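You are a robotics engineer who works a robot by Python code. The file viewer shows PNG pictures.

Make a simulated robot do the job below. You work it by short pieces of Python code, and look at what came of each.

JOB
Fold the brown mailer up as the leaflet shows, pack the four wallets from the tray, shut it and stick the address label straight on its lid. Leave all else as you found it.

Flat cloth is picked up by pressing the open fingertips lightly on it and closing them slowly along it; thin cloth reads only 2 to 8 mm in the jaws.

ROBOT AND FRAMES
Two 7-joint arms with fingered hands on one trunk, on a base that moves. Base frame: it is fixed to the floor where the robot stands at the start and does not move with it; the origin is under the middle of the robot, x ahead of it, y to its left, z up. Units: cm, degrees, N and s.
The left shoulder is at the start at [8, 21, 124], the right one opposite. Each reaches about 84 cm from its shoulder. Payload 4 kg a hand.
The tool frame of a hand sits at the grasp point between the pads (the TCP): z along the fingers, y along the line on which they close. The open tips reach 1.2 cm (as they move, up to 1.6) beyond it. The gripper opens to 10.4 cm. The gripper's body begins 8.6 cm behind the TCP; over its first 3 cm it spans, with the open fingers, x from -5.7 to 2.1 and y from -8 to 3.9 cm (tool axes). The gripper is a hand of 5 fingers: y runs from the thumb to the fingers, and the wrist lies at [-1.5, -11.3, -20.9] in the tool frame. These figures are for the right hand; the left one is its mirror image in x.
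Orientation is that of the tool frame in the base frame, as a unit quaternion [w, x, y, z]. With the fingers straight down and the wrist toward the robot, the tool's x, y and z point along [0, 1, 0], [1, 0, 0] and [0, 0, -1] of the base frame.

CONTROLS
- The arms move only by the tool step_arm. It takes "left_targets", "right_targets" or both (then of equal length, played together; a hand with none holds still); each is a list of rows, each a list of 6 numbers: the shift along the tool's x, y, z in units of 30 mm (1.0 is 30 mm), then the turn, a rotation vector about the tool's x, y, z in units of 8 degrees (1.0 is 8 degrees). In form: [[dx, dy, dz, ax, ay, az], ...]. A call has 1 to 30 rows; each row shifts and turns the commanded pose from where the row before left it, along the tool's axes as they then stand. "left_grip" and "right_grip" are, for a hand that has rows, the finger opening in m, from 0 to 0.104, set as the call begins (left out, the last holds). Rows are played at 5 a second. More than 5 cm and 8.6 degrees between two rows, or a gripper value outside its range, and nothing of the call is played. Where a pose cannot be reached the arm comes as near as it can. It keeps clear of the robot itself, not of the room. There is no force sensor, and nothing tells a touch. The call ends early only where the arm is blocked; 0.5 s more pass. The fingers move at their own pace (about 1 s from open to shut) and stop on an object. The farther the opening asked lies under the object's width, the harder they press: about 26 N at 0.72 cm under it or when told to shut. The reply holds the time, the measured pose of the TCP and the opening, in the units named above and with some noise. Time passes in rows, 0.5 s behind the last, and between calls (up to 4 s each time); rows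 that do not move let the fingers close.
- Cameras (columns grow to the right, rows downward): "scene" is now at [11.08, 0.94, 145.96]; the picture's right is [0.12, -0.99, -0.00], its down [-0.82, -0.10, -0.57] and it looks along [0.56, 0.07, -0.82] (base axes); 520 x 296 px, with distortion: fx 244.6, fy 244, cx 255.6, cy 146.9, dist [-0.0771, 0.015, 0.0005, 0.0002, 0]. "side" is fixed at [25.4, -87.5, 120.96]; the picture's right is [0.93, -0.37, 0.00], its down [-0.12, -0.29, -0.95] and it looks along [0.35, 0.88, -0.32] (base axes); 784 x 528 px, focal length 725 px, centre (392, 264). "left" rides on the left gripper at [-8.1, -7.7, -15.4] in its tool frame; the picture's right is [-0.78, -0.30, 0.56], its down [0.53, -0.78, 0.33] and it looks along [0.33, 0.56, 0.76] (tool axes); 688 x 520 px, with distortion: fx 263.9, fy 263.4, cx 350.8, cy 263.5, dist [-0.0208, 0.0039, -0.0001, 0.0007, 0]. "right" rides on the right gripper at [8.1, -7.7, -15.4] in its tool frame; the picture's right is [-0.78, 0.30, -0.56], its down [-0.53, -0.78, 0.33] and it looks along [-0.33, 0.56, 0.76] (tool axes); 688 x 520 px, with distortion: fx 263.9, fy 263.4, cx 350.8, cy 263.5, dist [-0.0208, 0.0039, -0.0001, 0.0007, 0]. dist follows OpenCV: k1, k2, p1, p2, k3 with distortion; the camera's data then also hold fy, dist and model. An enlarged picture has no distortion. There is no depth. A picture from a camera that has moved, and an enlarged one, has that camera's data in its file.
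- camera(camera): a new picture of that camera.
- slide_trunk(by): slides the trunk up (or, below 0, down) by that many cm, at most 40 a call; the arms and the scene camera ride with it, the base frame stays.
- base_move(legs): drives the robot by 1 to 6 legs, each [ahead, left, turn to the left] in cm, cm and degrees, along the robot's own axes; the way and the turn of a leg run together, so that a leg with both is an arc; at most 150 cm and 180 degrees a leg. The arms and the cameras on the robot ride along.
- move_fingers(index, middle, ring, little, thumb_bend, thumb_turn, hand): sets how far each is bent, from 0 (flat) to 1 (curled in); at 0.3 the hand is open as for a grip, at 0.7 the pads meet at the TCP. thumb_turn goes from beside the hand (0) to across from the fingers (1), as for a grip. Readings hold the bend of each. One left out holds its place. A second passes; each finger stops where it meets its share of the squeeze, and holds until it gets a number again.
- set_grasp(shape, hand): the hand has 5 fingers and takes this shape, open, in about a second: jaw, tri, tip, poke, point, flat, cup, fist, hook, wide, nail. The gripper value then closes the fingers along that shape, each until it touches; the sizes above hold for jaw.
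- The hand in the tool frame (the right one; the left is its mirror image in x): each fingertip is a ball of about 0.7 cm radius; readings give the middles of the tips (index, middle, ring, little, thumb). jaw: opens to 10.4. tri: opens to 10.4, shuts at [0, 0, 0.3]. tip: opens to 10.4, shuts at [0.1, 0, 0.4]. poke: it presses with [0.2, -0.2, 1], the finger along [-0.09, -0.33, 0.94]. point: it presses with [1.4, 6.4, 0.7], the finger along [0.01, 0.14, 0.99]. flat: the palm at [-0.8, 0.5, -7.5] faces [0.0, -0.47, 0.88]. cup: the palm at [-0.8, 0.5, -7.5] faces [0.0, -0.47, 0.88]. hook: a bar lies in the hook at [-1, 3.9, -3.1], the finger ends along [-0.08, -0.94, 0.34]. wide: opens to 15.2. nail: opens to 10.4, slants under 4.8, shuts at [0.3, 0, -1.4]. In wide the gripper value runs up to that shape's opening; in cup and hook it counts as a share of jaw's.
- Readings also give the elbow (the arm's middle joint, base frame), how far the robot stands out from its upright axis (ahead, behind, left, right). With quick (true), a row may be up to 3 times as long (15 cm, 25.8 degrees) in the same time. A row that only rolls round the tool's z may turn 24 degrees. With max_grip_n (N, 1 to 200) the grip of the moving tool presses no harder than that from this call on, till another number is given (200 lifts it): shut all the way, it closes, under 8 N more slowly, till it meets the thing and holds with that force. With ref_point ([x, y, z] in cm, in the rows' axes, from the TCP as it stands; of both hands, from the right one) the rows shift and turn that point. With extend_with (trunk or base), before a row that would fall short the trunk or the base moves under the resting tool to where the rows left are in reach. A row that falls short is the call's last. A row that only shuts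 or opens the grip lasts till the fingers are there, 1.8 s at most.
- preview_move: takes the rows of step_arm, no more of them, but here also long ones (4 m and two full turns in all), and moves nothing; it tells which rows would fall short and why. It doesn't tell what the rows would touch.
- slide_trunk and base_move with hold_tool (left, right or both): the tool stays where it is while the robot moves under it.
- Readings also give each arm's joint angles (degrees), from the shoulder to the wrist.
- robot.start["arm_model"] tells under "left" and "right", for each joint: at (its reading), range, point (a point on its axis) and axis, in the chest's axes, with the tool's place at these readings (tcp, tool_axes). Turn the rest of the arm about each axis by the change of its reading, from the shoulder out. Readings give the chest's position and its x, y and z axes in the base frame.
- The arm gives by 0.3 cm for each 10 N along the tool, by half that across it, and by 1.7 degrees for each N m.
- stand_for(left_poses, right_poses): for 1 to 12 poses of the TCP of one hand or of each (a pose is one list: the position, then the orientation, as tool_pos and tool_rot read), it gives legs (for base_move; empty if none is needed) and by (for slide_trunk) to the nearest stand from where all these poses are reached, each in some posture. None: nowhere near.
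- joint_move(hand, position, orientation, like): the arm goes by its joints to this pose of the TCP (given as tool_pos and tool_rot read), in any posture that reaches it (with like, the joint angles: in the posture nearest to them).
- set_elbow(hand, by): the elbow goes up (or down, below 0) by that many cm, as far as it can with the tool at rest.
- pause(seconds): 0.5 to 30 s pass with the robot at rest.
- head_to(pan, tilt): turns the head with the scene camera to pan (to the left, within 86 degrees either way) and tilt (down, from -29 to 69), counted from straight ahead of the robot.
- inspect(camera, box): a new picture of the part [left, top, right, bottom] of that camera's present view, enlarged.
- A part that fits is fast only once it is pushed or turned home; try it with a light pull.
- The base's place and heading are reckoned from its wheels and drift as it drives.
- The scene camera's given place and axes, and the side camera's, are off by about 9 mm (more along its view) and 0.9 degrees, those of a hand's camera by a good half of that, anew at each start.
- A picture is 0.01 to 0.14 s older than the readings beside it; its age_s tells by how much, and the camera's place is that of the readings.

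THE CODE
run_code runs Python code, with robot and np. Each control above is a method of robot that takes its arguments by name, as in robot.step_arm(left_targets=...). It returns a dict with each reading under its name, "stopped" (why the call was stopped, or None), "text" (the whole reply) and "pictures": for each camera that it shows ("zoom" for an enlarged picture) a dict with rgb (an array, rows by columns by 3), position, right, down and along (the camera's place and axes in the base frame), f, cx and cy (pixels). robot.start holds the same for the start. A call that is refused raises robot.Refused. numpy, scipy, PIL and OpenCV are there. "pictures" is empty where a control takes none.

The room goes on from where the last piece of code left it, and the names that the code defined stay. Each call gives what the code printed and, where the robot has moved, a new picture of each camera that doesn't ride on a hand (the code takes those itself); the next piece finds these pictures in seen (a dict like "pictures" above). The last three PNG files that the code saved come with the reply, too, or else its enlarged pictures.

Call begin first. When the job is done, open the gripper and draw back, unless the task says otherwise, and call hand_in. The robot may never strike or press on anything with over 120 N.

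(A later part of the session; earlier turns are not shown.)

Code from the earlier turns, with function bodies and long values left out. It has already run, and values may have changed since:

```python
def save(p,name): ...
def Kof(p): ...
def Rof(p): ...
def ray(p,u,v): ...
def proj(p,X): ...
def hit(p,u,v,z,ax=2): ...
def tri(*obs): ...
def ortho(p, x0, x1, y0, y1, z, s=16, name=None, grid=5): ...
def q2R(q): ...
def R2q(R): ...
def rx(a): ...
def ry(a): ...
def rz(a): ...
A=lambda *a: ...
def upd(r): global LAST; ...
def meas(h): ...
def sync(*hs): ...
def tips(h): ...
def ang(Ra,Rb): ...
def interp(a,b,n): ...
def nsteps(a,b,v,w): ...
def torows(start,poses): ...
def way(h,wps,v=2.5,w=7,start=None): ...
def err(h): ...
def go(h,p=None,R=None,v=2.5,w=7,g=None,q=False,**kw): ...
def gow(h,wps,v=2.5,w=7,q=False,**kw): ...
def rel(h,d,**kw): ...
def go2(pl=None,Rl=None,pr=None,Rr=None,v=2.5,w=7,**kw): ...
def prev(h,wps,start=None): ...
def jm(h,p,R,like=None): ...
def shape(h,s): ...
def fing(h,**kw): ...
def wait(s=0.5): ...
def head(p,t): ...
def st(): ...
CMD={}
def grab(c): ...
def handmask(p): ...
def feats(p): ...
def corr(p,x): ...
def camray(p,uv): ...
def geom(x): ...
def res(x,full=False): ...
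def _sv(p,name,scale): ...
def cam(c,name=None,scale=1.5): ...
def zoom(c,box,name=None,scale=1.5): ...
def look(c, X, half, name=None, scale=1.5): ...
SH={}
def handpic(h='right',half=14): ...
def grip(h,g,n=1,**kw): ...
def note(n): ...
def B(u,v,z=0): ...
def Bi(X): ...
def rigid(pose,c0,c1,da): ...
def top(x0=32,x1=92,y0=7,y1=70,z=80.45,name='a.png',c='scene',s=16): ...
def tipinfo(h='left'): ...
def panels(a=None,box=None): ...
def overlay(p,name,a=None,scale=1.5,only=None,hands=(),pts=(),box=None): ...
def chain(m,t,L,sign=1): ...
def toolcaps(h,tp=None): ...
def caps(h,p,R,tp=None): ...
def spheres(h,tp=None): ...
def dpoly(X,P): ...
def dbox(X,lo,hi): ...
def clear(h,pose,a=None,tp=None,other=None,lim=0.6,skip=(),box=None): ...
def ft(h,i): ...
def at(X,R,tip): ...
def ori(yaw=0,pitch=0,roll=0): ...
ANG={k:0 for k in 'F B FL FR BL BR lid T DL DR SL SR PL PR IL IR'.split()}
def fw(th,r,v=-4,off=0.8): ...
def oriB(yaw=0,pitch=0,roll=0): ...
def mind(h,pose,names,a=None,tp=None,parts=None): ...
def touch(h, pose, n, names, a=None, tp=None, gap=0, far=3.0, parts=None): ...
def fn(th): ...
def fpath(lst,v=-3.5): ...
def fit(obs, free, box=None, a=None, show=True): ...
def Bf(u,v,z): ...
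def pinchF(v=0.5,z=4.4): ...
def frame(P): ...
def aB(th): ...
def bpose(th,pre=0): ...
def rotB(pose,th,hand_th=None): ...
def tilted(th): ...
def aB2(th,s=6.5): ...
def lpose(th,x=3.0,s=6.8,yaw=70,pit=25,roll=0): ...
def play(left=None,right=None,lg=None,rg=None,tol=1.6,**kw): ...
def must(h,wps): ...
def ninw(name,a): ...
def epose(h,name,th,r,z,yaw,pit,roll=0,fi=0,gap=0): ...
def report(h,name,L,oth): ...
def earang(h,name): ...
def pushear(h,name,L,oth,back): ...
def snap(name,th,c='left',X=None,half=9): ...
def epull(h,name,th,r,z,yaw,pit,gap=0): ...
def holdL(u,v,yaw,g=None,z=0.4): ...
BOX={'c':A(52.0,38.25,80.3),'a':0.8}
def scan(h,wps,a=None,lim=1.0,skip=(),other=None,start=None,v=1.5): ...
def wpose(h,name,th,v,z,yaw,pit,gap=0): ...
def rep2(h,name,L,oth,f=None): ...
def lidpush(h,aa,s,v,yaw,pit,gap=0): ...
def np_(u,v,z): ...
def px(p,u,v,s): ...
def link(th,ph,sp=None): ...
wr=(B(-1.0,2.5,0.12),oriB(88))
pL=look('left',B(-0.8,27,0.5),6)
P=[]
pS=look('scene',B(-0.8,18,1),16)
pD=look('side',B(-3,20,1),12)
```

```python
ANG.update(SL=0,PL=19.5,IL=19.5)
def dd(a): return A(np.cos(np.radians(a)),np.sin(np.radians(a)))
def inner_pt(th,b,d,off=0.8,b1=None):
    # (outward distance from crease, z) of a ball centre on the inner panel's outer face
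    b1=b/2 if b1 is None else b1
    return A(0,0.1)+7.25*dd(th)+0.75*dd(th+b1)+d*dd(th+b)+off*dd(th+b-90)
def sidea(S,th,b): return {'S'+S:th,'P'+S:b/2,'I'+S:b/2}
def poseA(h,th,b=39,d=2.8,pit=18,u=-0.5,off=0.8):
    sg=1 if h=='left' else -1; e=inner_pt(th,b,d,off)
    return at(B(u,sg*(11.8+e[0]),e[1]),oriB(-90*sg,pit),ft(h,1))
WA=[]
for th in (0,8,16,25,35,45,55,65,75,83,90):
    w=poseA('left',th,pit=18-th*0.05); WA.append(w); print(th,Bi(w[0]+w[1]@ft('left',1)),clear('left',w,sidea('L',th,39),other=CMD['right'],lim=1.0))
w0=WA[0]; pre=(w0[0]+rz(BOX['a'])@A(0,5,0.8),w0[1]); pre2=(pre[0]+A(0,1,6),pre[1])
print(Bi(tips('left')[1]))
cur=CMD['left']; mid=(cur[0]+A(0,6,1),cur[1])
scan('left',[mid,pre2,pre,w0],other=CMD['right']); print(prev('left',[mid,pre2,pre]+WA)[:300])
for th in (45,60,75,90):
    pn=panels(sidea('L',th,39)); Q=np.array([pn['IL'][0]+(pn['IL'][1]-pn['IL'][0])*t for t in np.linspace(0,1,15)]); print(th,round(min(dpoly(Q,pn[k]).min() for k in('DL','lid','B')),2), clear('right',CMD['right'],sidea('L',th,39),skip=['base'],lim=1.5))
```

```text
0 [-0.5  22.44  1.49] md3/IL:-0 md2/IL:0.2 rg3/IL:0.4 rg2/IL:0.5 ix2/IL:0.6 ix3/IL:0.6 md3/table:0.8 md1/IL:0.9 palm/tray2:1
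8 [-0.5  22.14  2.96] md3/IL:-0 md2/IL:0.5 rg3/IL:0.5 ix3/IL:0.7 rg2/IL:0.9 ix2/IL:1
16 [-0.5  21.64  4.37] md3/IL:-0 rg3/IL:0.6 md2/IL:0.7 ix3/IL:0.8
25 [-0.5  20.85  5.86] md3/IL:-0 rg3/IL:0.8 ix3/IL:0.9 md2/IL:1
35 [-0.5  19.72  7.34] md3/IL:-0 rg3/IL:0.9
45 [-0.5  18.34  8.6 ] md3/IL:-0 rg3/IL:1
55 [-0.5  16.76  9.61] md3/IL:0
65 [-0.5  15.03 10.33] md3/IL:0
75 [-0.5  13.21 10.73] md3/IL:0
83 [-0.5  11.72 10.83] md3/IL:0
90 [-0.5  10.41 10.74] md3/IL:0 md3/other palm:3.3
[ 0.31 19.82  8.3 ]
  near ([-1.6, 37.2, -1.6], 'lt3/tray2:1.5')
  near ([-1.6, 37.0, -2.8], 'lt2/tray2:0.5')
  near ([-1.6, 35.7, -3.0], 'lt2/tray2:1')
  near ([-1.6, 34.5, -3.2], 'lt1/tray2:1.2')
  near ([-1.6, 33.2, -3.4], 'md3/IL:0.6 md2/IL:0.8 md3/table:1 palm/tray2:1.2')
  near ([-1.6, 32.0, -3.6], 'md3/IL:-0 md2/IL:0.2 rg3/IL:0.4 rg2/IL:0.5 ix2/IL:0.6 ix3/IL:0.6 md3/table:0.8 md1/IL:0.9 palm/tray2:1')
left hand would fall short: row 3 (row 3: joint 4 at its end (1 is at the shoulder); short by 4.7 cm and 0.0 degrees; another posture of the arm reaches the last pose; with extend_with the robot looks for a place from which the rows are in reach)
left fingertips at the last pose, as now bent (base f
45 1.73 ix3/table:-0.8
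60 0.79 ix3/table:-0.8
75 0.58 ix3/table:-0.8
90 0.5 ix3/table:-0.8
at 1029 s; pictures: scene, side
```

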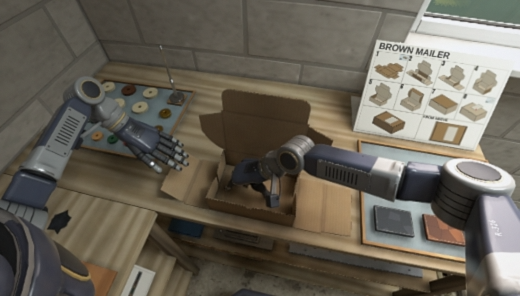

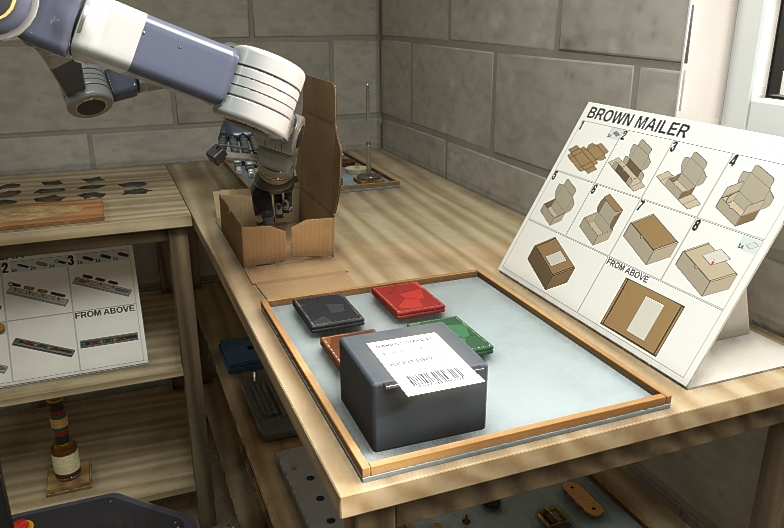

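```python
def poseA(h,th,b=39,d=2.8,pit=14,u=-2.2,yaw=76,gap=0):
    sg=1 if h=='left' else -1; S='L' if sg>0 else 'R'; e=inner_pt(th,b,d,0.8); n=dd(th+b-90)
    w=at(B(u,sg*(11.8+e[0]),e[1]),oriB(-yaw*sg,pit),ft(h,1))
    return touch(h,w,rz(BOX['a'])@A(0,sg*n[0],n[1]),['I'+S],sidea(S,th,b),far=1.2,gap=gap)
WA=[]
for th in (0,8,16,25,35,45,55,65,75,83,90):
    w=poseA('left',th,pit=14,yaw=74+min(th,40)*0.25); WA.append(w); print(th,Bi(w[0]+w[1]@ft('left',1)),clear('left',w,sidea('L',th,39),other=CMD['right'],lim=1.0))
w0=WA[0]; pre=(w0[0]+rz(BOX['a'])@A(-1,4.2,0.8),w0[1]); pre2=(pre[0]+A(0,0,6),pre[1])
cur=CMD['left']; mid=(cur[0]+A(-2,4,1),cur[1])
scan('left',[mid,pre2,pre,w0],other=CMD['right']); print(prev('left',[mid,pre2,pre]+WA)[:300])
```

```text
0 [-2.2  22.48  1.44] ix2/IL:0 ix3/IL:0.1 md2/IL:0.1 md3/IL:0.1 ix1/IL:0.5 md1/IL:0.5 md3/table:0.7 rg2/IL:0.7 rg3/IL:0.7
8 [-2.2  22.15  2.95] md3/IL:-0 ix3/IL:0.2 md2/IL:0.3 ix2/IL:0.4 rg3/IL:0.8
16 [-2.2  21.65  4.36] md3/IL:-0 ix3/IL:0.4 md2/IL:0.6 ix2/IL:0.8 rg3/IL:1
25 [-2.2  20.86  5.85] md3/IL:-0 ix3/IL:0.5 md2/IL:0.9
35 [-2.2  19.72  7.34] md3/IL:0 ix3/IL:0.7
45 [-2.2  18.34  8.6 ] md3/IL:0 ix3/IL:0.8
55 [-2.2  16.76  9.61] md3/IL:-0 ix3/IL:0.9
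65 [-2.2  15.03 10.33] md3/IL:0 ix3/IL:0.9
75 [-2.2  13.2  10.73] md3/IL:0 ix3/IL:0.9
83 [-2.2  11.71 10.82] md3/IL:-0 ix3/IL:0.9
90 [-2.2  10.4  10.73] md3/IL:-0 ix3/IL:0.8 md3/other palm:3.6
  near ([-7.0, 35.8, 0.8], 'md3/IL:0.7')
  near ([-7.0, 35.8, -0.7], 'md3/IL:1')
  near ([-7.0, 35.8, -2.2], 'lt3/tray2:1')
  near ([-6.3, 33.0, -2.7], 'ix2/IL:0.7 md3/IL:0.7 ix3/IL:0.8 md2/IL:0.8 md3/table:1')
  near ([-6.0, 31.6, -3.0], 'ix2/IL:0 ix3/IL:0.1 md2/IL:0.1 md3/IL:0.1 ix1/IL:0.5 md1/IL:0.5 md3/table:0.7 rg2/IL:0.7 rg3/IL:0.7')
every row is in reach
left fingertips at the last pose, as now bent (base frame): [[47.5, 49.1, 91.4], [49.9, 48.2, 91.2], [52.0, 49.4, 91.4], [53.9, 52.0, 92.1], [44.2, 53.1, 92.7]]
at 1031 s; pictures: scene, side
```

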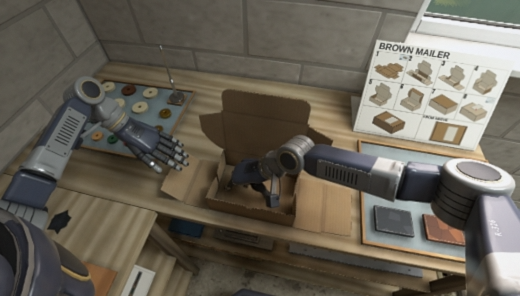

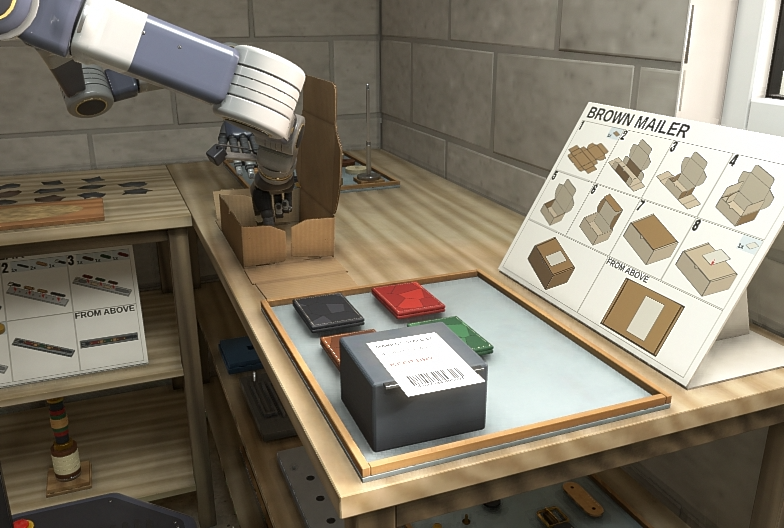

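```python
pre=(w0[0]+rz(BOX['a'])@A(-1.2,4.6,0.8),w0[1]); pre2=(pre[0]+A(0,0,6),pre[1])
must('left',[mid,pre2,pre]+WA)
gow('left',[mid,pre2],q=True); gow('left',[pre,w0],v=1.0,q=True); print(Bi(tips('left')[1]),LAST['left_elbow'])
gow('left',WA[1:7],v=0.6,q=True); print(Bi(tips('left')[1]),LAST['left_fingertips'][1],err('right'))
pS=look('scene',B(-0.8,14,4),16); overlay(pS,'a.png',sidea('L',55,39),scale=2)
pD=look('side',B(0,14,6),16); overlay(pD,'b.png',sidea('L',55,39),scale=1.3)
```

```text
[-2.12 22.44  1.58] [17.9, 70.2, 99.4]
[-2.26 16.94  9.72] [1.02, 10.63, -1.93] (array([0.12, 0.11, 0.64]), np.float64(0.48))
at 1043 s; pictures: scene, side, a.png, b.png
```

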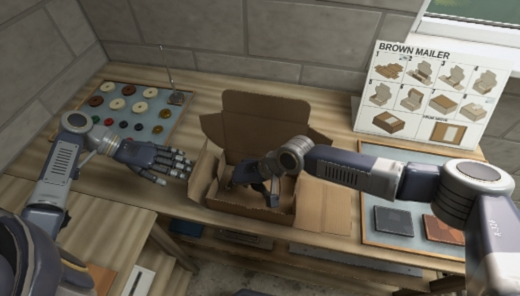

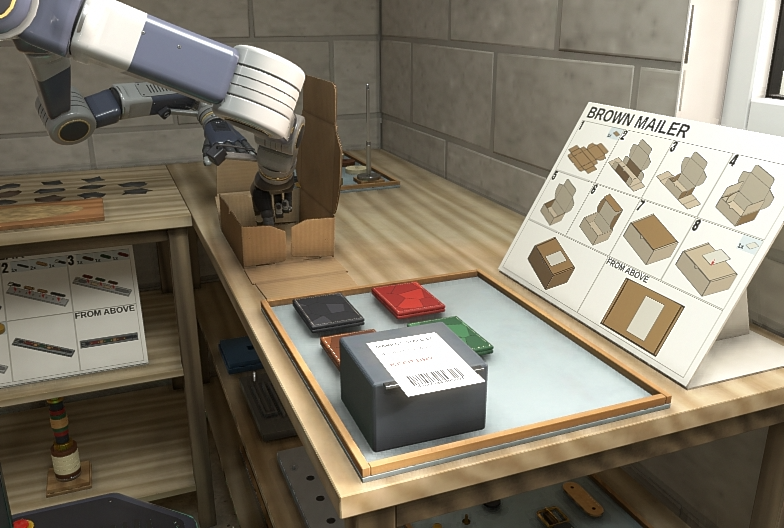

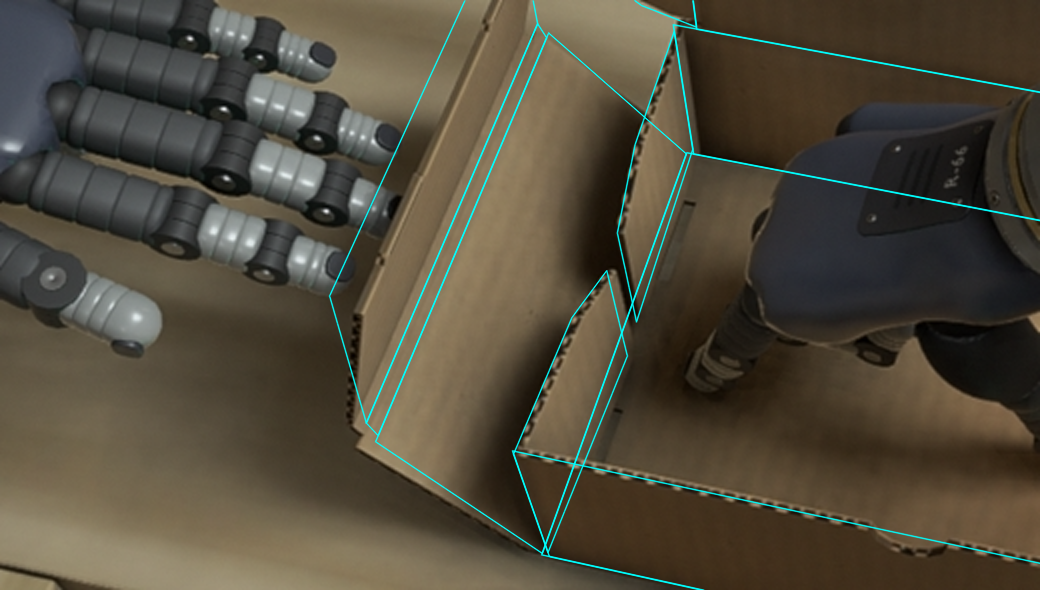

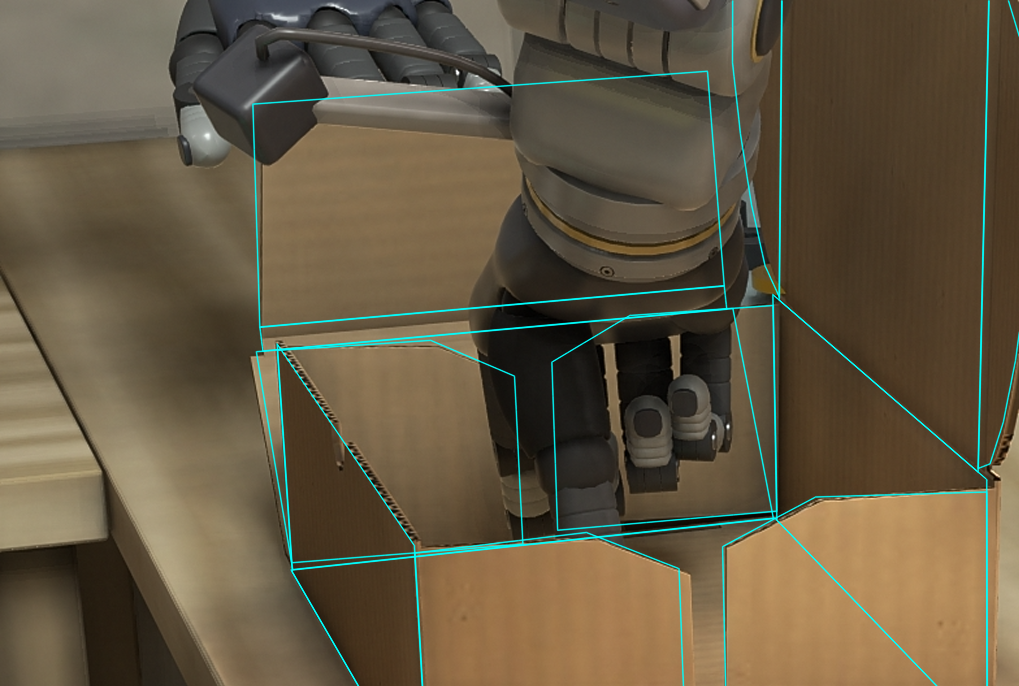

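```python
WA2=[]
for th,b in ((57,54),(65,55),(73,56),(80,57),(86,58)):
    w=poseA('left',th,b=b,pit=14,yaw=84); WA2.append(w); print(th,Bi(w[0]+w[1]@ft('left',1)),clear('left',w,sidea('L',th,b),other=CMD['right'],lim=1.0),'|',clear('right',CMD['right'],sidea('L',th,b+5),skip=['base'],lim=2.5))
gow('left',WA2,v=0.6,q=True); print(Bi(tips('left')[1]),LAST['left_fingertips'][1],err('right'))
pS=look('scene',B(-0.8,12,5),16); overlay(pS,'a.png',sidea('L',86,58),scale=2)
pL=look('left',B(0,12,6),13); overlay(pL,'b.png',sidea('L',86,58),scale=1.5)
```

```text
57 [-2.2  15.56  9.82] md3/IL:0 ix3/IL:0.9 | th3/table:-0.7 ix3/FL:2 ix2/FL:2.1 ix3/BL:2.4 ix2/BL:2.5
65 [-2.2  14.12 10.24] md3/IL:0 ix3/IL:0.9 | th3/table:-0.7 ix3/FL:2 ix2/FL:2.1 ix3/BL:2.4 ix2/BL:2.5
73 [-2.2  12.63 10.44] md3/IL:-0 ix3/IL:0.8 | th3/table:-0.7 ix3/FL:2 ix2/FL:2.1 ix3/BL:2.4 ix2/BL:2.5
80 [-2.2  11.31 10.44] md3/IL:-0 ix3/IL:0.7 | th3/table:-0.7 ix3/FL:2 ix2/FL:2.1 ix3/BL:2.4 palm/IL:2.4 ix2/BL:2.5
86 [-2.2  10.18 10.29] md3/IL:-0 ix3/IL:0.7 rg3/IL:1 md3/other palm:3.3 | th3/table:-0.7 palm/IL:1.2 md1/IL:1.9 rg1/IL:1.9 ix3/FL:2 ix2/FL:2.1 ix1/IL:2.2 lt1/IL:2.2 ix3/BL:2.4
[-2.12 10.25 10.61] [1.07, 10.71, -2.05] (array([0.12, 0.11, 0.64]), np.float64(0.48))
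at 1049 s; pictures: scene, side, a.png, b.png
```

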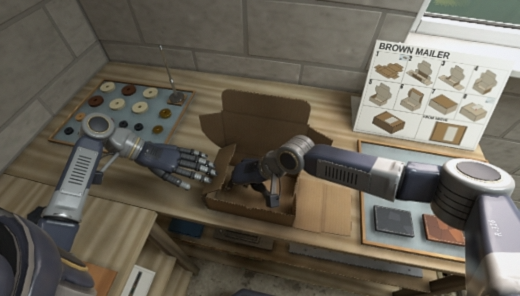

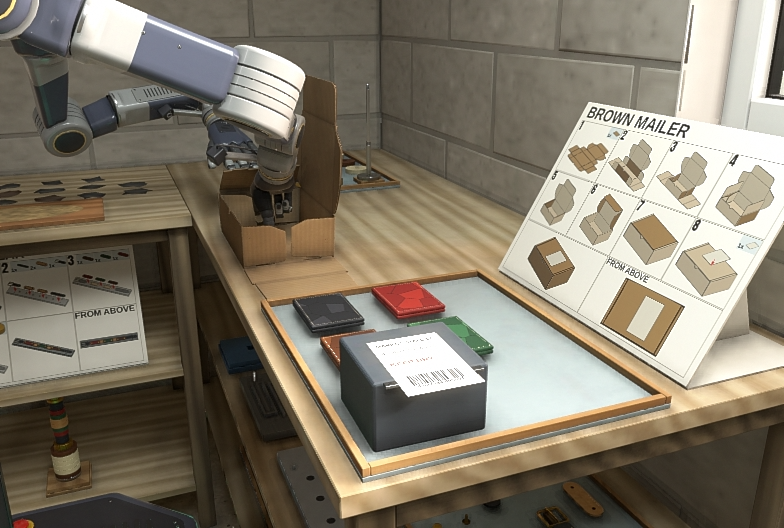

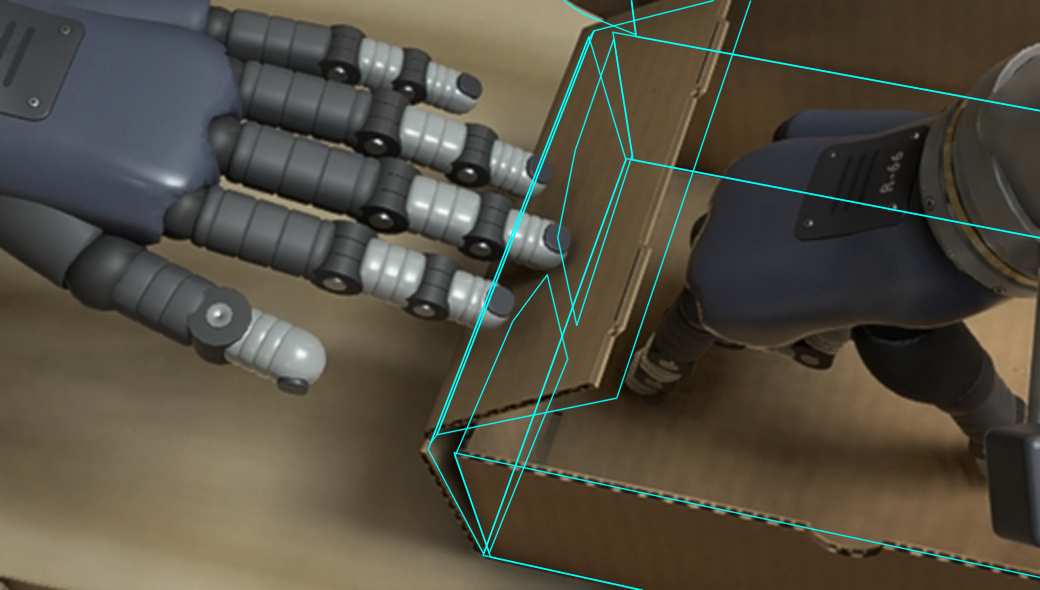

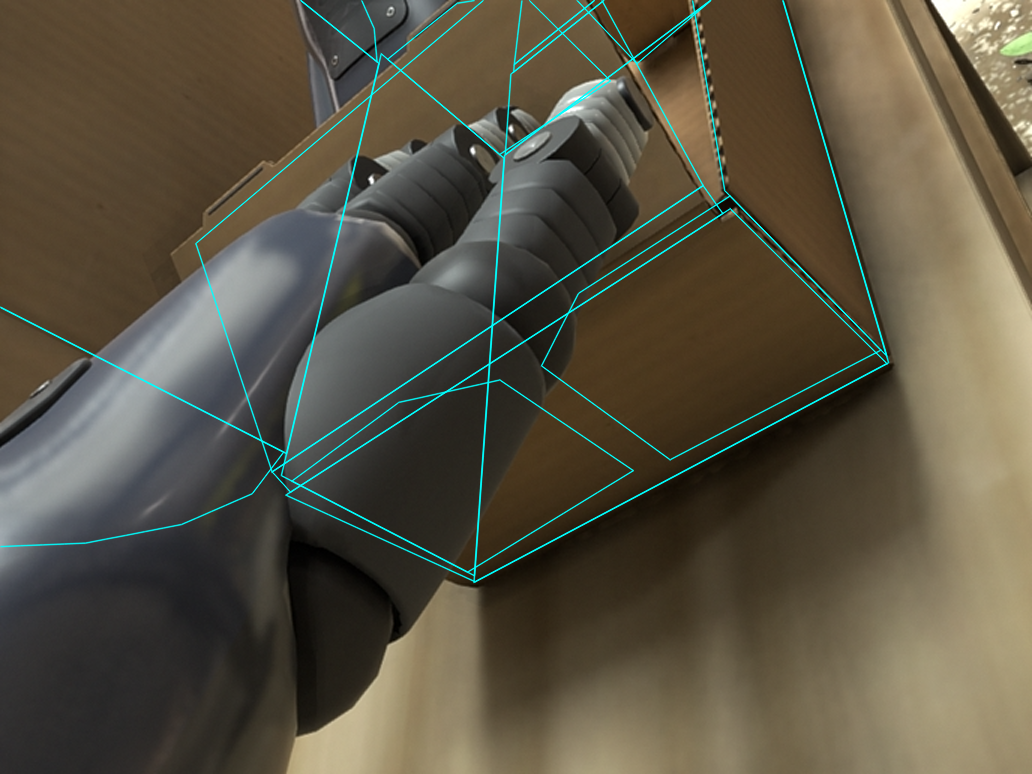

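```python
Wb=[poseA('left',th,b=b,pit=14,yaw=84,gap=g) for th,b,g in ((78,52,0),(68,48,0),(58,44,0),(52,42,0.5),(50,42,1.2))]
gow('left',Wb,v=0.8,q=True); rel('left',[0,5,3],q=True)
ANG.update(sidea('L',58,42))
rel('right',[0,0,1.8],v=1,q=True); grip('right',8,3); wait(0.5)
for v in (-3,-3.5,-4): 
    wr=(B(-1.0,v,0.15),oriB(88)); print(v,LAST['right_fingertips'][0],clear('right',(wr[0]+A(0,0,0.9),wr[1]),sidea('L',90,110),lim=2.5,skip=['base','table']))
shape('left','jaw'); grip('left',5.6,5); print(LAST['left_fingertips'])
pS=look('scene',B(-0.8,12,5),16); overlay(pS,'a.png',scale=2)
pL=look('left',B(0,14,6),13); overlay(pL,'b.png',scale=1.5)
```

```text
-3 [0.0, 4.69, 0.42] ix3/table:-0.1 th1/FR:1.6 th2/FR:1.8 th1/BR:1.9 ix1/IL:2 th2/BR:2 th3/FR:2 ix2/IL:2.1 th3/BR:2.2
-3.5 [0.0, 4.69, 0.42] ix3/table:-0.1 th1/FR:1.1 th2/FR:1.3 th1/BR:1.5 th3/FR:1.5 th2/BR:1.6 th3/BR:1.8 ix1/IL:2.5
-4 [0.0, 4.69, 0.42] ix3/table:-0.1 th1/FR:0.6 th2/FR:0.8 th3/FR:1 th1/BR:1.2 th2/BR:1.3 th3/BR:1.5 th3/SR:2.3
[[-0.57, 3.5, 0.35], [1.04, 3.54, 0.37], [2.72, 3.62, -0.02], [4.24, 3.7, -1.19], [-0.02, -3.58, 0.33]]
at 1061 s; pictures: scene, side, a.png, b.png
```

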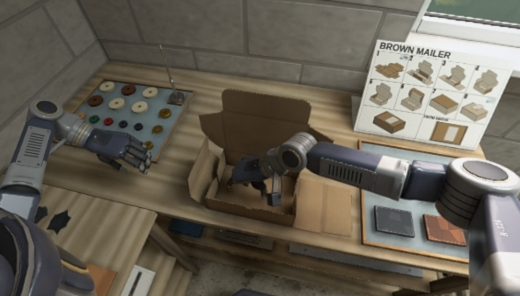

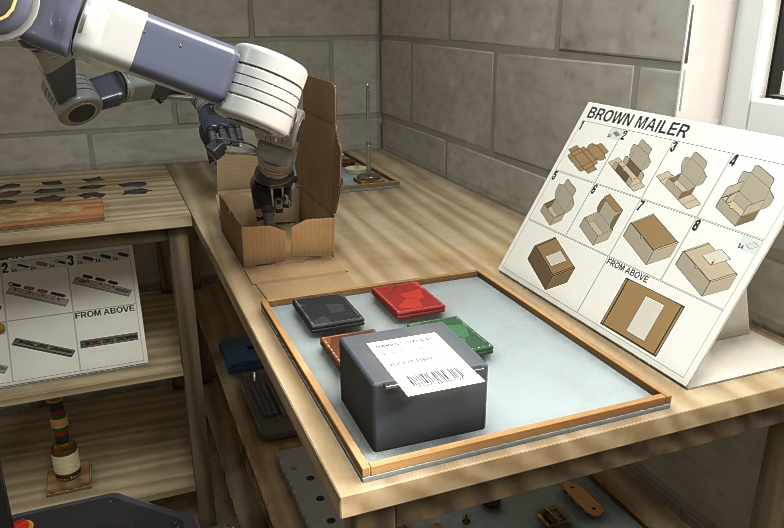

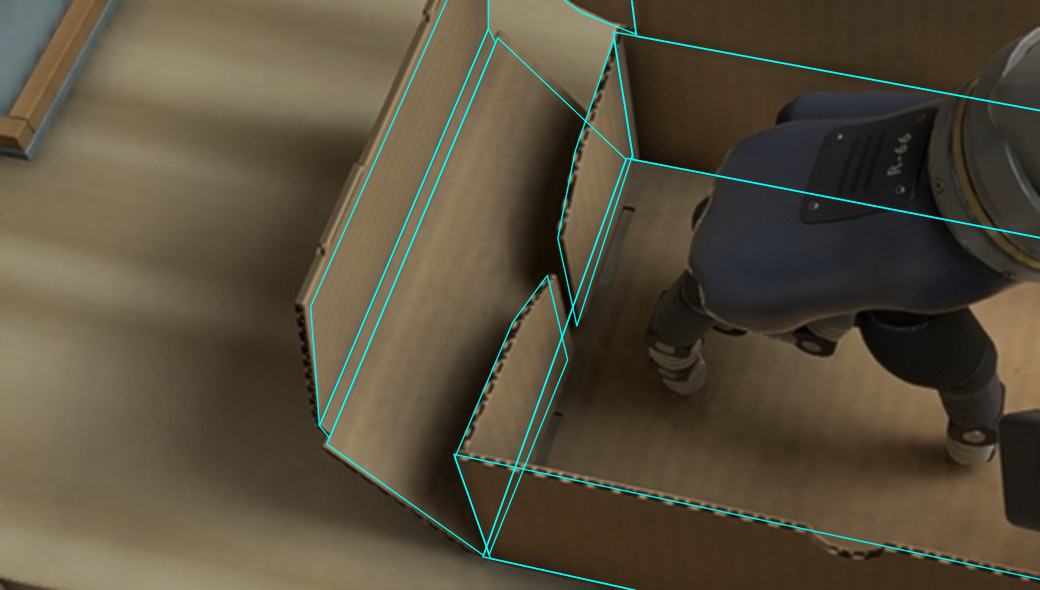

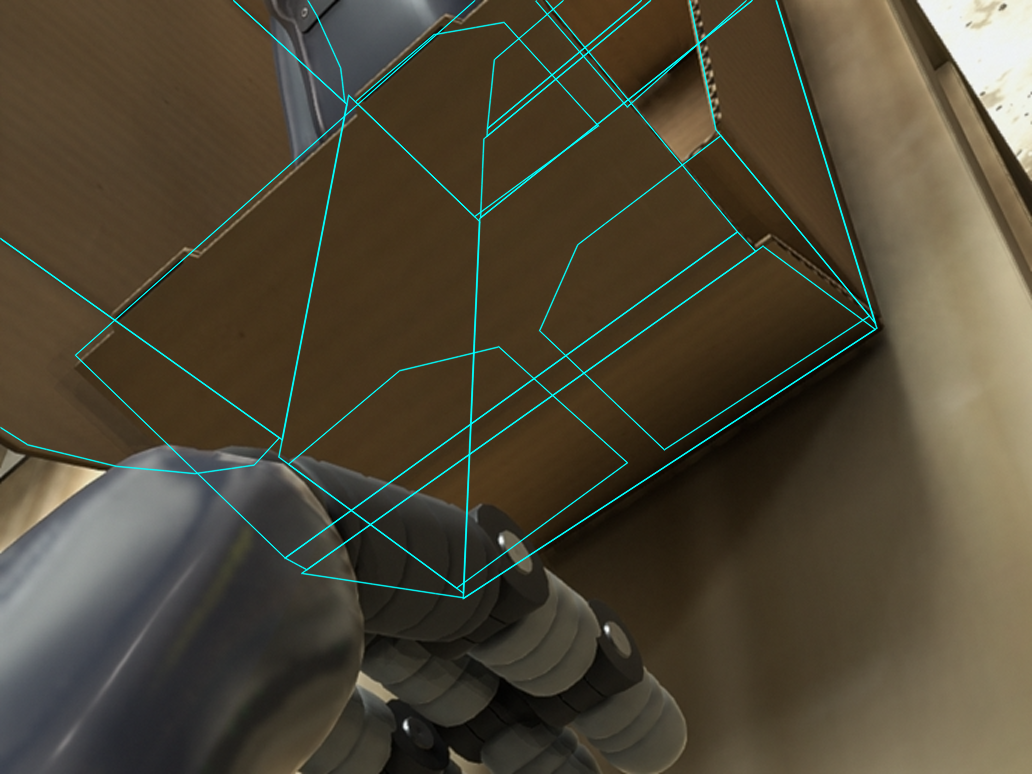

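```python
ANG.update(sidea('L',58,41))
wr=(B(-1.0,-3.3,0.15),oriB(88))
gow('right',[(wr[0]+A(0,0,1.7),wr[1])],q=True); gow('right',[wr],v=0.4)
def jawtips(h,g):
    # tips of the jaw at opening g (from readings), in the tool frame
    y=g/2+0.73; s=-1 if h=='left' else 1
    return np.array([[0.6*s,y-0.02,0.36],[-1.07*s,y,0.4],[-2.75*s,y+0.12,0.0],[-4.28*s,y+0.2,-1.2],[0,-y-0.04,0.32]])
def poseB(h,th,b,d,pit,g,u=-0.5,off=0.8):
    sg=1 if h=='left' else -1; e=inner_pt(th,b,d,off); tp=jawtips(h,g)
    w=at(B(u,sg*(11.8+e[0]),e[1]),oriB(-90*sg,pit),A(0,tp[1][1],tp[1][2]))
    return w
def showB(h,L,oth):
    sg=1 if h=='left' else -1; S='L' if sg>0 else 'R'; out=[]
    for th,b,d,pit,g in L:
        if g is None:
            e=inner_pt(th,b,d); g=round((1.0-e[0])/np.cos(np.radians(pit))-1.5,2)
        w=poseB(h,th,b,d,pit,g); tp=jawtips(h,g); t=Bi(w[0]+w[1]@tp[4]); f=Bi(w[0]+w[1]@tp[1])
        print((th,b,d,pit,g),'thumb o,z',round(sg*t[1]-11.8,2),round(t[2],2),'finger',round(sg*f[1]-11.8,2),round(f[2],2),'|',clear(h,w,sidea(S,th,b),tp=tp,other=CMD[oth],lim=0.5))
        out.append((w,g))
    return out
L1=[(58,41,5.0,32,5.6),(68,42,5.0,33,5.6),(78,45,5.0,34,5.6),(87,50,5.1,35,5.6),(90,58,5.2,34,5.6),(90,68,5.3,30,5.6),(90,80,5.3,23,5.6),(90,90,5.3,18,5.6),(90,100,5.35,13,5.6)]
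R1=showB('left',L1,'right')
L2=[(90,112,5.3,6,None),(90,124,5.3,0,None),(90,133,5.3,-4,None),(90,141,5.3,-6,None),(90,148,5.3,-8,None),(90,154,5.3,-9,None),(90,160,5.3,-10,None),(90,166,5.3,-10,None)]
R2=showB('left',L2,'right')
w0=R1[0][0]; pre=(w0[0]+A(0,2.5,0.3),w0[1])
scan('left',[pre,w0],other=CMD['right']); print(prev('left',[pre]+[w for w,g in R1+R2])[:300])
```

```text
right at [51.06 34.59 81.24] err [0.06 0.14 0.79] 0.61
(58, 41, 5.0, 32, 5.6) thumb o,z 10.06 8.35 finger 4.0 12.05 | md2/IL:-0.2 md3/IL:-0.1 ix3/IL:0 rg3/IL:0.2 rg2/IL:0.5
(68, 42, 5.0, 33, 5.6) thumb o,z 7.77 8.74 finger 1.77 12.54 | md3/IL:0 ix3/IL:0.1 md2/IL:0.2 rg3/IL:0.3
(78, 45, 5.0, 34, 5.6) thumb o,z 5.25 8.65 finger -0.68 12.56 | md3/IL:0 ix3/IL:0.1 rg3/IL:0.3
(87, 50, 5.1, 35, 5.6) thumb o,z 2.78 8.09 finger -3.09 12.1 | md3/IL:0 ix3/IL:0.1 rg3/IL:0.4
(90, 58, 5.2, 34, 5.6) thumb o,z 1.58 7.54 finger -4.35 11.44 | md3/IL:0 ix3/IL:0.1 rg3/IL:0.4
(90, 68, 5.3, 30, 5.6) thumb o,z 1.15 7.22 finger -5.03 10.7 | md3/IL:0 ix3/IL:0.1 th3/PL:0.3 th3/SL:0.3 rg3/IL:0.4
(90, 80, 5.3, 23, 5.6) thumb o,z 1.0 6.93 finger -5.56 9.63 | md3/IL:0 ix3/IL:0.1 th3/SL:0.2 th3/PL:0.3 rg3/IL:0.4
(90, 90, 5.3, 18, 5.6) thumb o,z 0.95 6.56 finger -5.83 8.68 | md3/IL:0 ix3/IL:0.1 th3/SL:0.1 rg3/IL:0.4 th3/PL:0.4 md2/other palm:3.5
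(90, 100, 5.35, 13, 5.6) thumb o,z 0.95 6.17 finger -5.98 7.69 | ix3/IL:0 md3/IL:0 th3/SL:0.1 rg3/IL:0.4 md2/other palm:3
(90, 112, 5.3, 6, np.float64(5.37)) thumb o,z 1.01 5.89 finger -5.84 6.53 | ix3/IL:0 md3/IL:0 th3/SL:0.2 rg3/IL:0.4 md2/other palm:2.7
(90, 124, 5.3, 0, np.float64(5.0)) thumb o,z 1.0 5.48 finger -5.5 5.4 | ix3/IL:0 md3/IL:0 th3/SL:0.2 rg3/IL:0.4 md1/other palm:2.2
(90, 133, 5.3, -4, np.float64(4.62)) thumb o,z 0.99 5.13 finger -5.11 4.62 | ix3/IL:0 md3/IL:0 th3/SL:0.2 rg3/IL:0.4 th2/PL:0.5 th2/SL:0.5 md1/other palm:2.2
(90, 141, 5.3, -6, np.float64(4.2)) thumb o,z 1.0 4.66 finger -4.66 3.98 | ix3/IL:0 md3/IL:0 th3/SL:0.2 rg3/IL:0.4 th2/PL:0.5 th2/SL:0.5 md1/other palm:2.5
(90, 148, 5.3, -8, np.float64(3.76)) thumb o,z 0.99 4.3 finger -4.21 3.49 | ix3/IL:0 md3/IL:0 th3/SL:0.2 rg3/IL:0.4 th2/PL:0.4 th2/SL:0.4 md1/other md1:2.8
(90, 154, 5.3, -9, np.float64(3.33)) thumb o,z 0.98 3.94 finger -3.77 3.11 | ix3/IL:0 md3/IL:0 th3/SL:0.2 rg3/IL:0.3 th2/PL:0.4 th2/SL:0.4 md1/other ix1:2.9
(90, 160, 5.3, -10, np.float64(2.87)) thumb o,z 0.99 3.61 finger -3.3 2.77 | ix3/IL:0 md3/IL:0 th3/SL:0.2 rg3/IL:0.3 th2/PL:0.4 th2/SL:0.4 md1/other ix1:3
(90, 166, 5.3, -10, np.float64(2.36)) thumb o,z 0.98 3.24 finger -2.8 2.49 | ix3/IL:0 md3/IL:0 th3/SL:0.2 rg3/IL:0.3 th2/PL:0.4 th2/SL:0.4 md1/other ix1:3.2
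  near ([-0.5, 19.0, 10.5], 'md2/IL:-0.2 md3/IL:-0 ix3/IL:0.1 rg3/IL:0.2 ix2/IL:0.5 rg2/IL:0.5 lt3/IL:0.9')
every row is in reach
left fingertips at the last pose, as now bent (base frame): [[51.0, 45.3, 82.6], [52.7, 45.3, 82.6], [54.2, 45.1, 83.0], [55.8, 44.8, 84.2], [51.6, 52.3, 84.0]]
at 1064 s; pictures: scene, side
```

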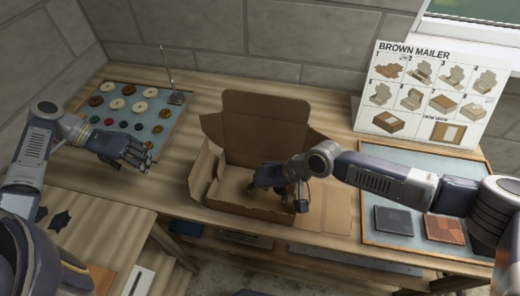

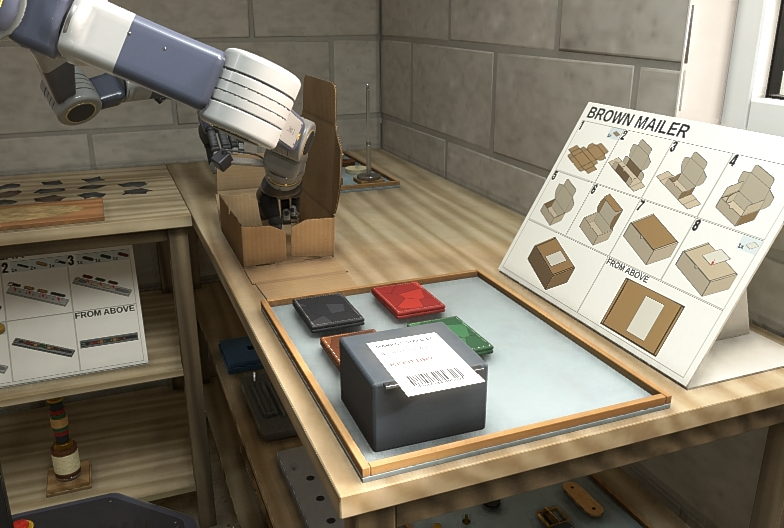

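```python
L1=[(58,41,5.0,36,5.6),(68,42,5.0,38,5.6),(78,45,5.0,40,5.6),(87,50,5.1,41,5.6),(90,58,5.2,39,5.6),(90,68,5.3,33,5.6),(90,80,5.3,25,5.6),(90,90,5.3,19,5.6),(90,100,5.35,13,5.6)]
R1=[(poseB('left',*q),q[4]) for q in L1]
w0=R1[0][0]; pre=(w0[0]+A(0,2.5,0.3),w0[1])
must('left',[pre]+[w for w,g in R1])
gow('left',[pre],q=True); gow('left',[w0],v=1,q=True)
gow('left',[w for w,g in R1[1:6]],v=0.6,w=3,q=True); print(np.round([Bi(x) for x in tips('left')],2)[[1,4]],LAST['left_elbow'])
pS=look('scene',B(-0.8,10,6),14); overlay(pS,'a.png',sidea('L',90,68),scale=2)
gow('left',[w for w,g in R1[6:]],v=0.5,w=3,q=True); print(np.round([Bi(x) for x in tips('left')],2)[[1,4]],err('left'))
pS=look('scene',B(-0.8,10,6),14); overlay(pS,'b.png',sidea('L',90,100),scale=2)
pL=look('left',B(-2,10,6),12); overlay(pL,'c.png',sidea('L',90,100),scale=1.5)
```

```text
[[ 0.56  6.64 10.82]
 [-0.56 12.75  7.05]] [23.24, 67.82, 99.12]
[[ 0.66  6.1   7.72]
 [-0.47 12.88  6.24]] (array([0.05, 0.12, 0.08]), np.float64(0.11))
at 1075 s; pictures: scene, side, a.png, b.png, c.png
```

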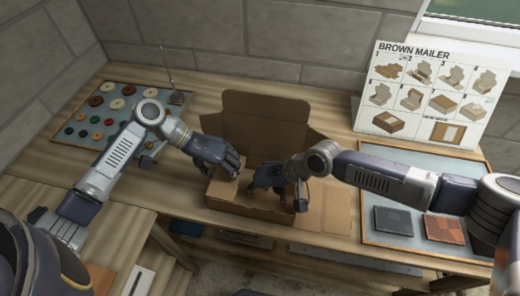

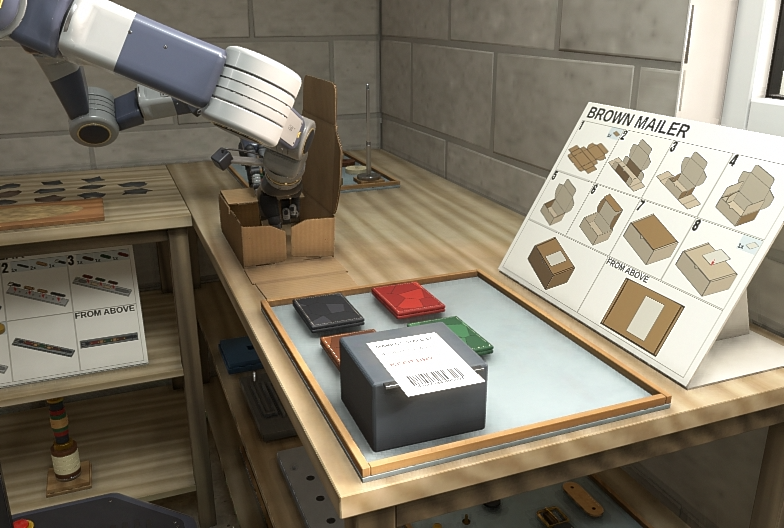

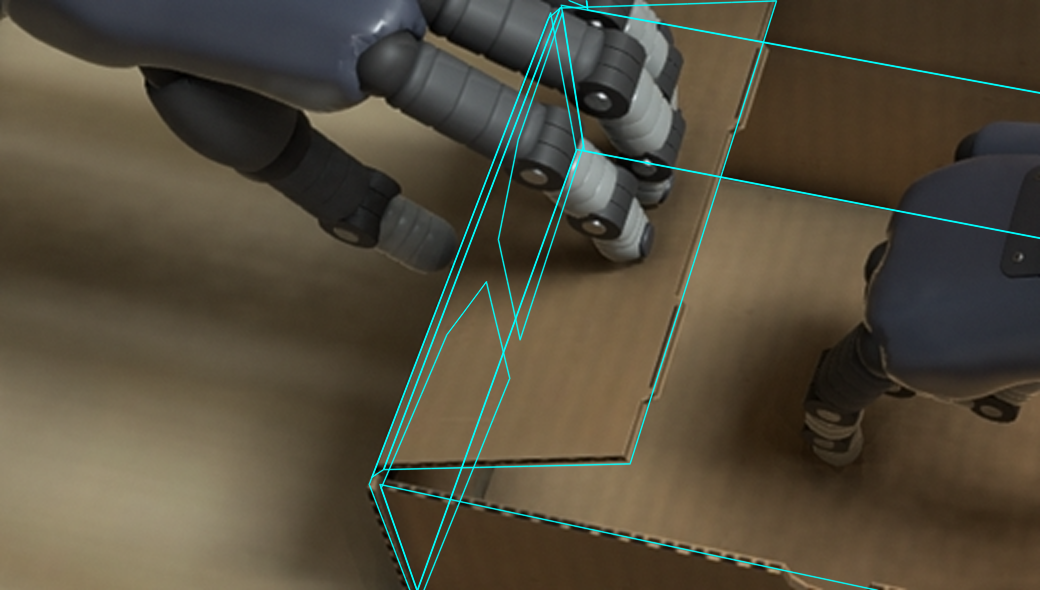

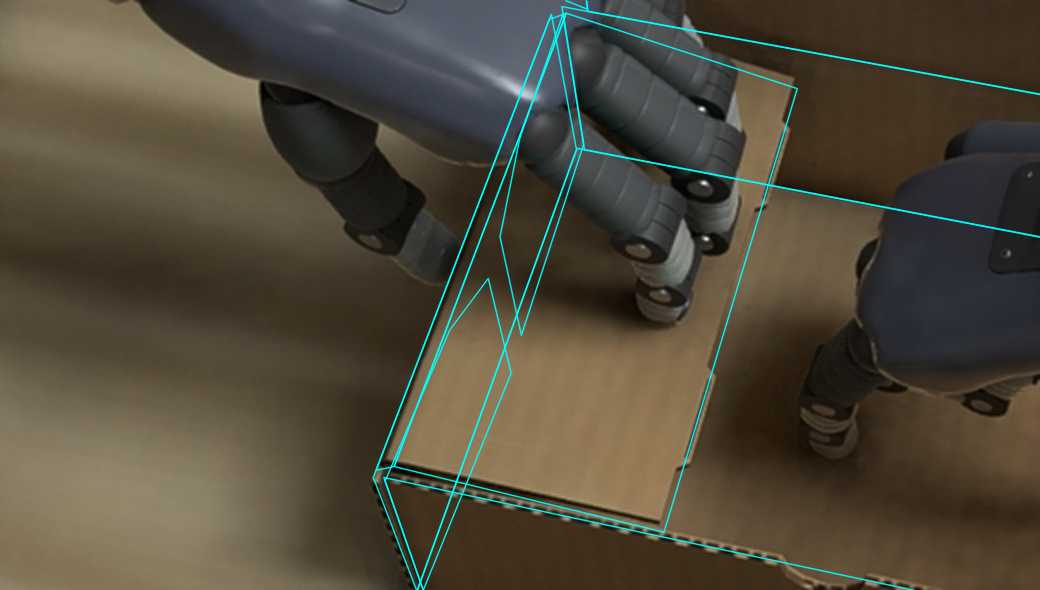

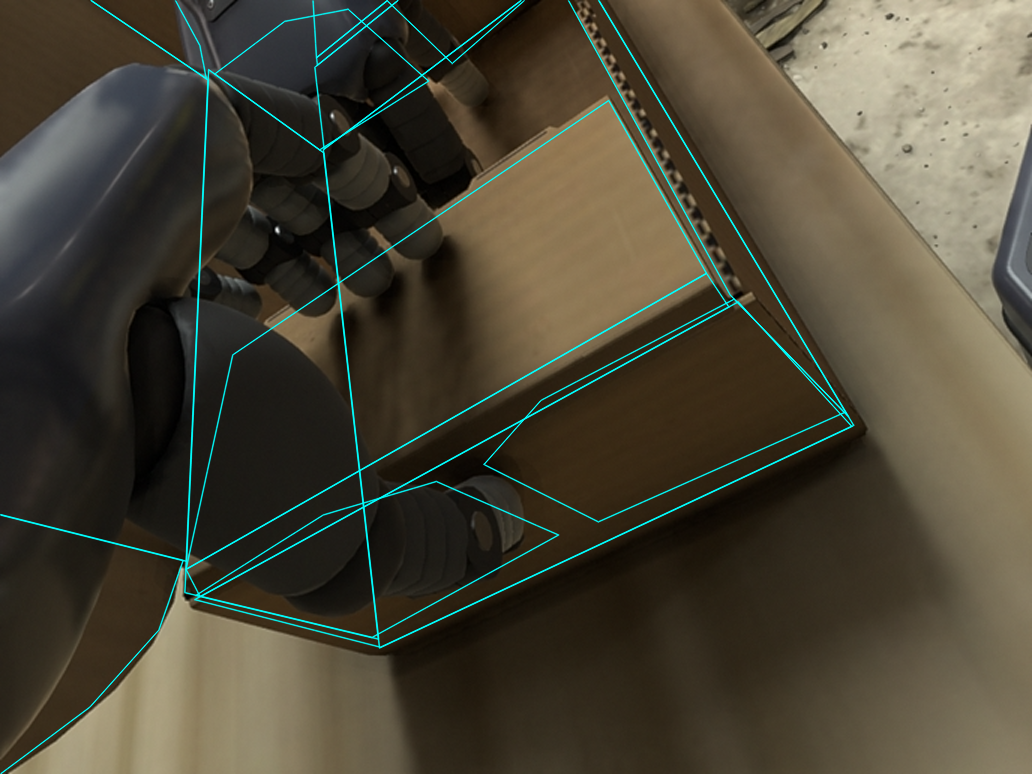

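```python
def steps(h,R):
    for w,g in R:
        P=way(h,[w],v=0.55,w=3.5)
        play(**{h:P,('lg' if h=='left' else 'rg'):g})
        T=np.round([Bi(x) for x in tips(h)],2); print(g,LAST[h+'_grip_width'],T[1],T[4],err(h)[0])
R2[0]=(poseB('left',90,112,5.3,6,5.25),5.25); R2[1]=(poseB('left',90,124,5.3,0,4.9),4.9); R2[2]=(poseB('left',90,133,5.3,-4,4.5),4.5); R2[3]=(poseB('left',90,141,5.3,-6,4.1),4.1)
steps('left',R2[:4])
pS=look('scene',B(-0.8,10,4),14); overlay(pS,'b.png',sidea('L',90,141),scale=2)
pR=look('right',B(0,9,3),11); overlay(pR,'c.png',sidea('L',90,141),scale=1.5)
```

```text
5.25 5.28 [0.6  6.2  6.93] [-0.52 12.88  6.23] [-0.03  0.09  0.25]
4.9 4.92 [0.43 6.36 5.65] [-0.57 12.76  5.73] [-0.16  0.01  0.2 ]
4.5 4.13 [0.59 7.03 4.83] [-0.53 12.73  5.35] [-0.03  0.25  0.19]
4.1 4.02 [0.55 7.05 4.2 ] [-0.58 12.73  4.9 ] [-0.08  0.03  0.21]
at 1078 s; pictures: scene, side, b.png, c.png
```

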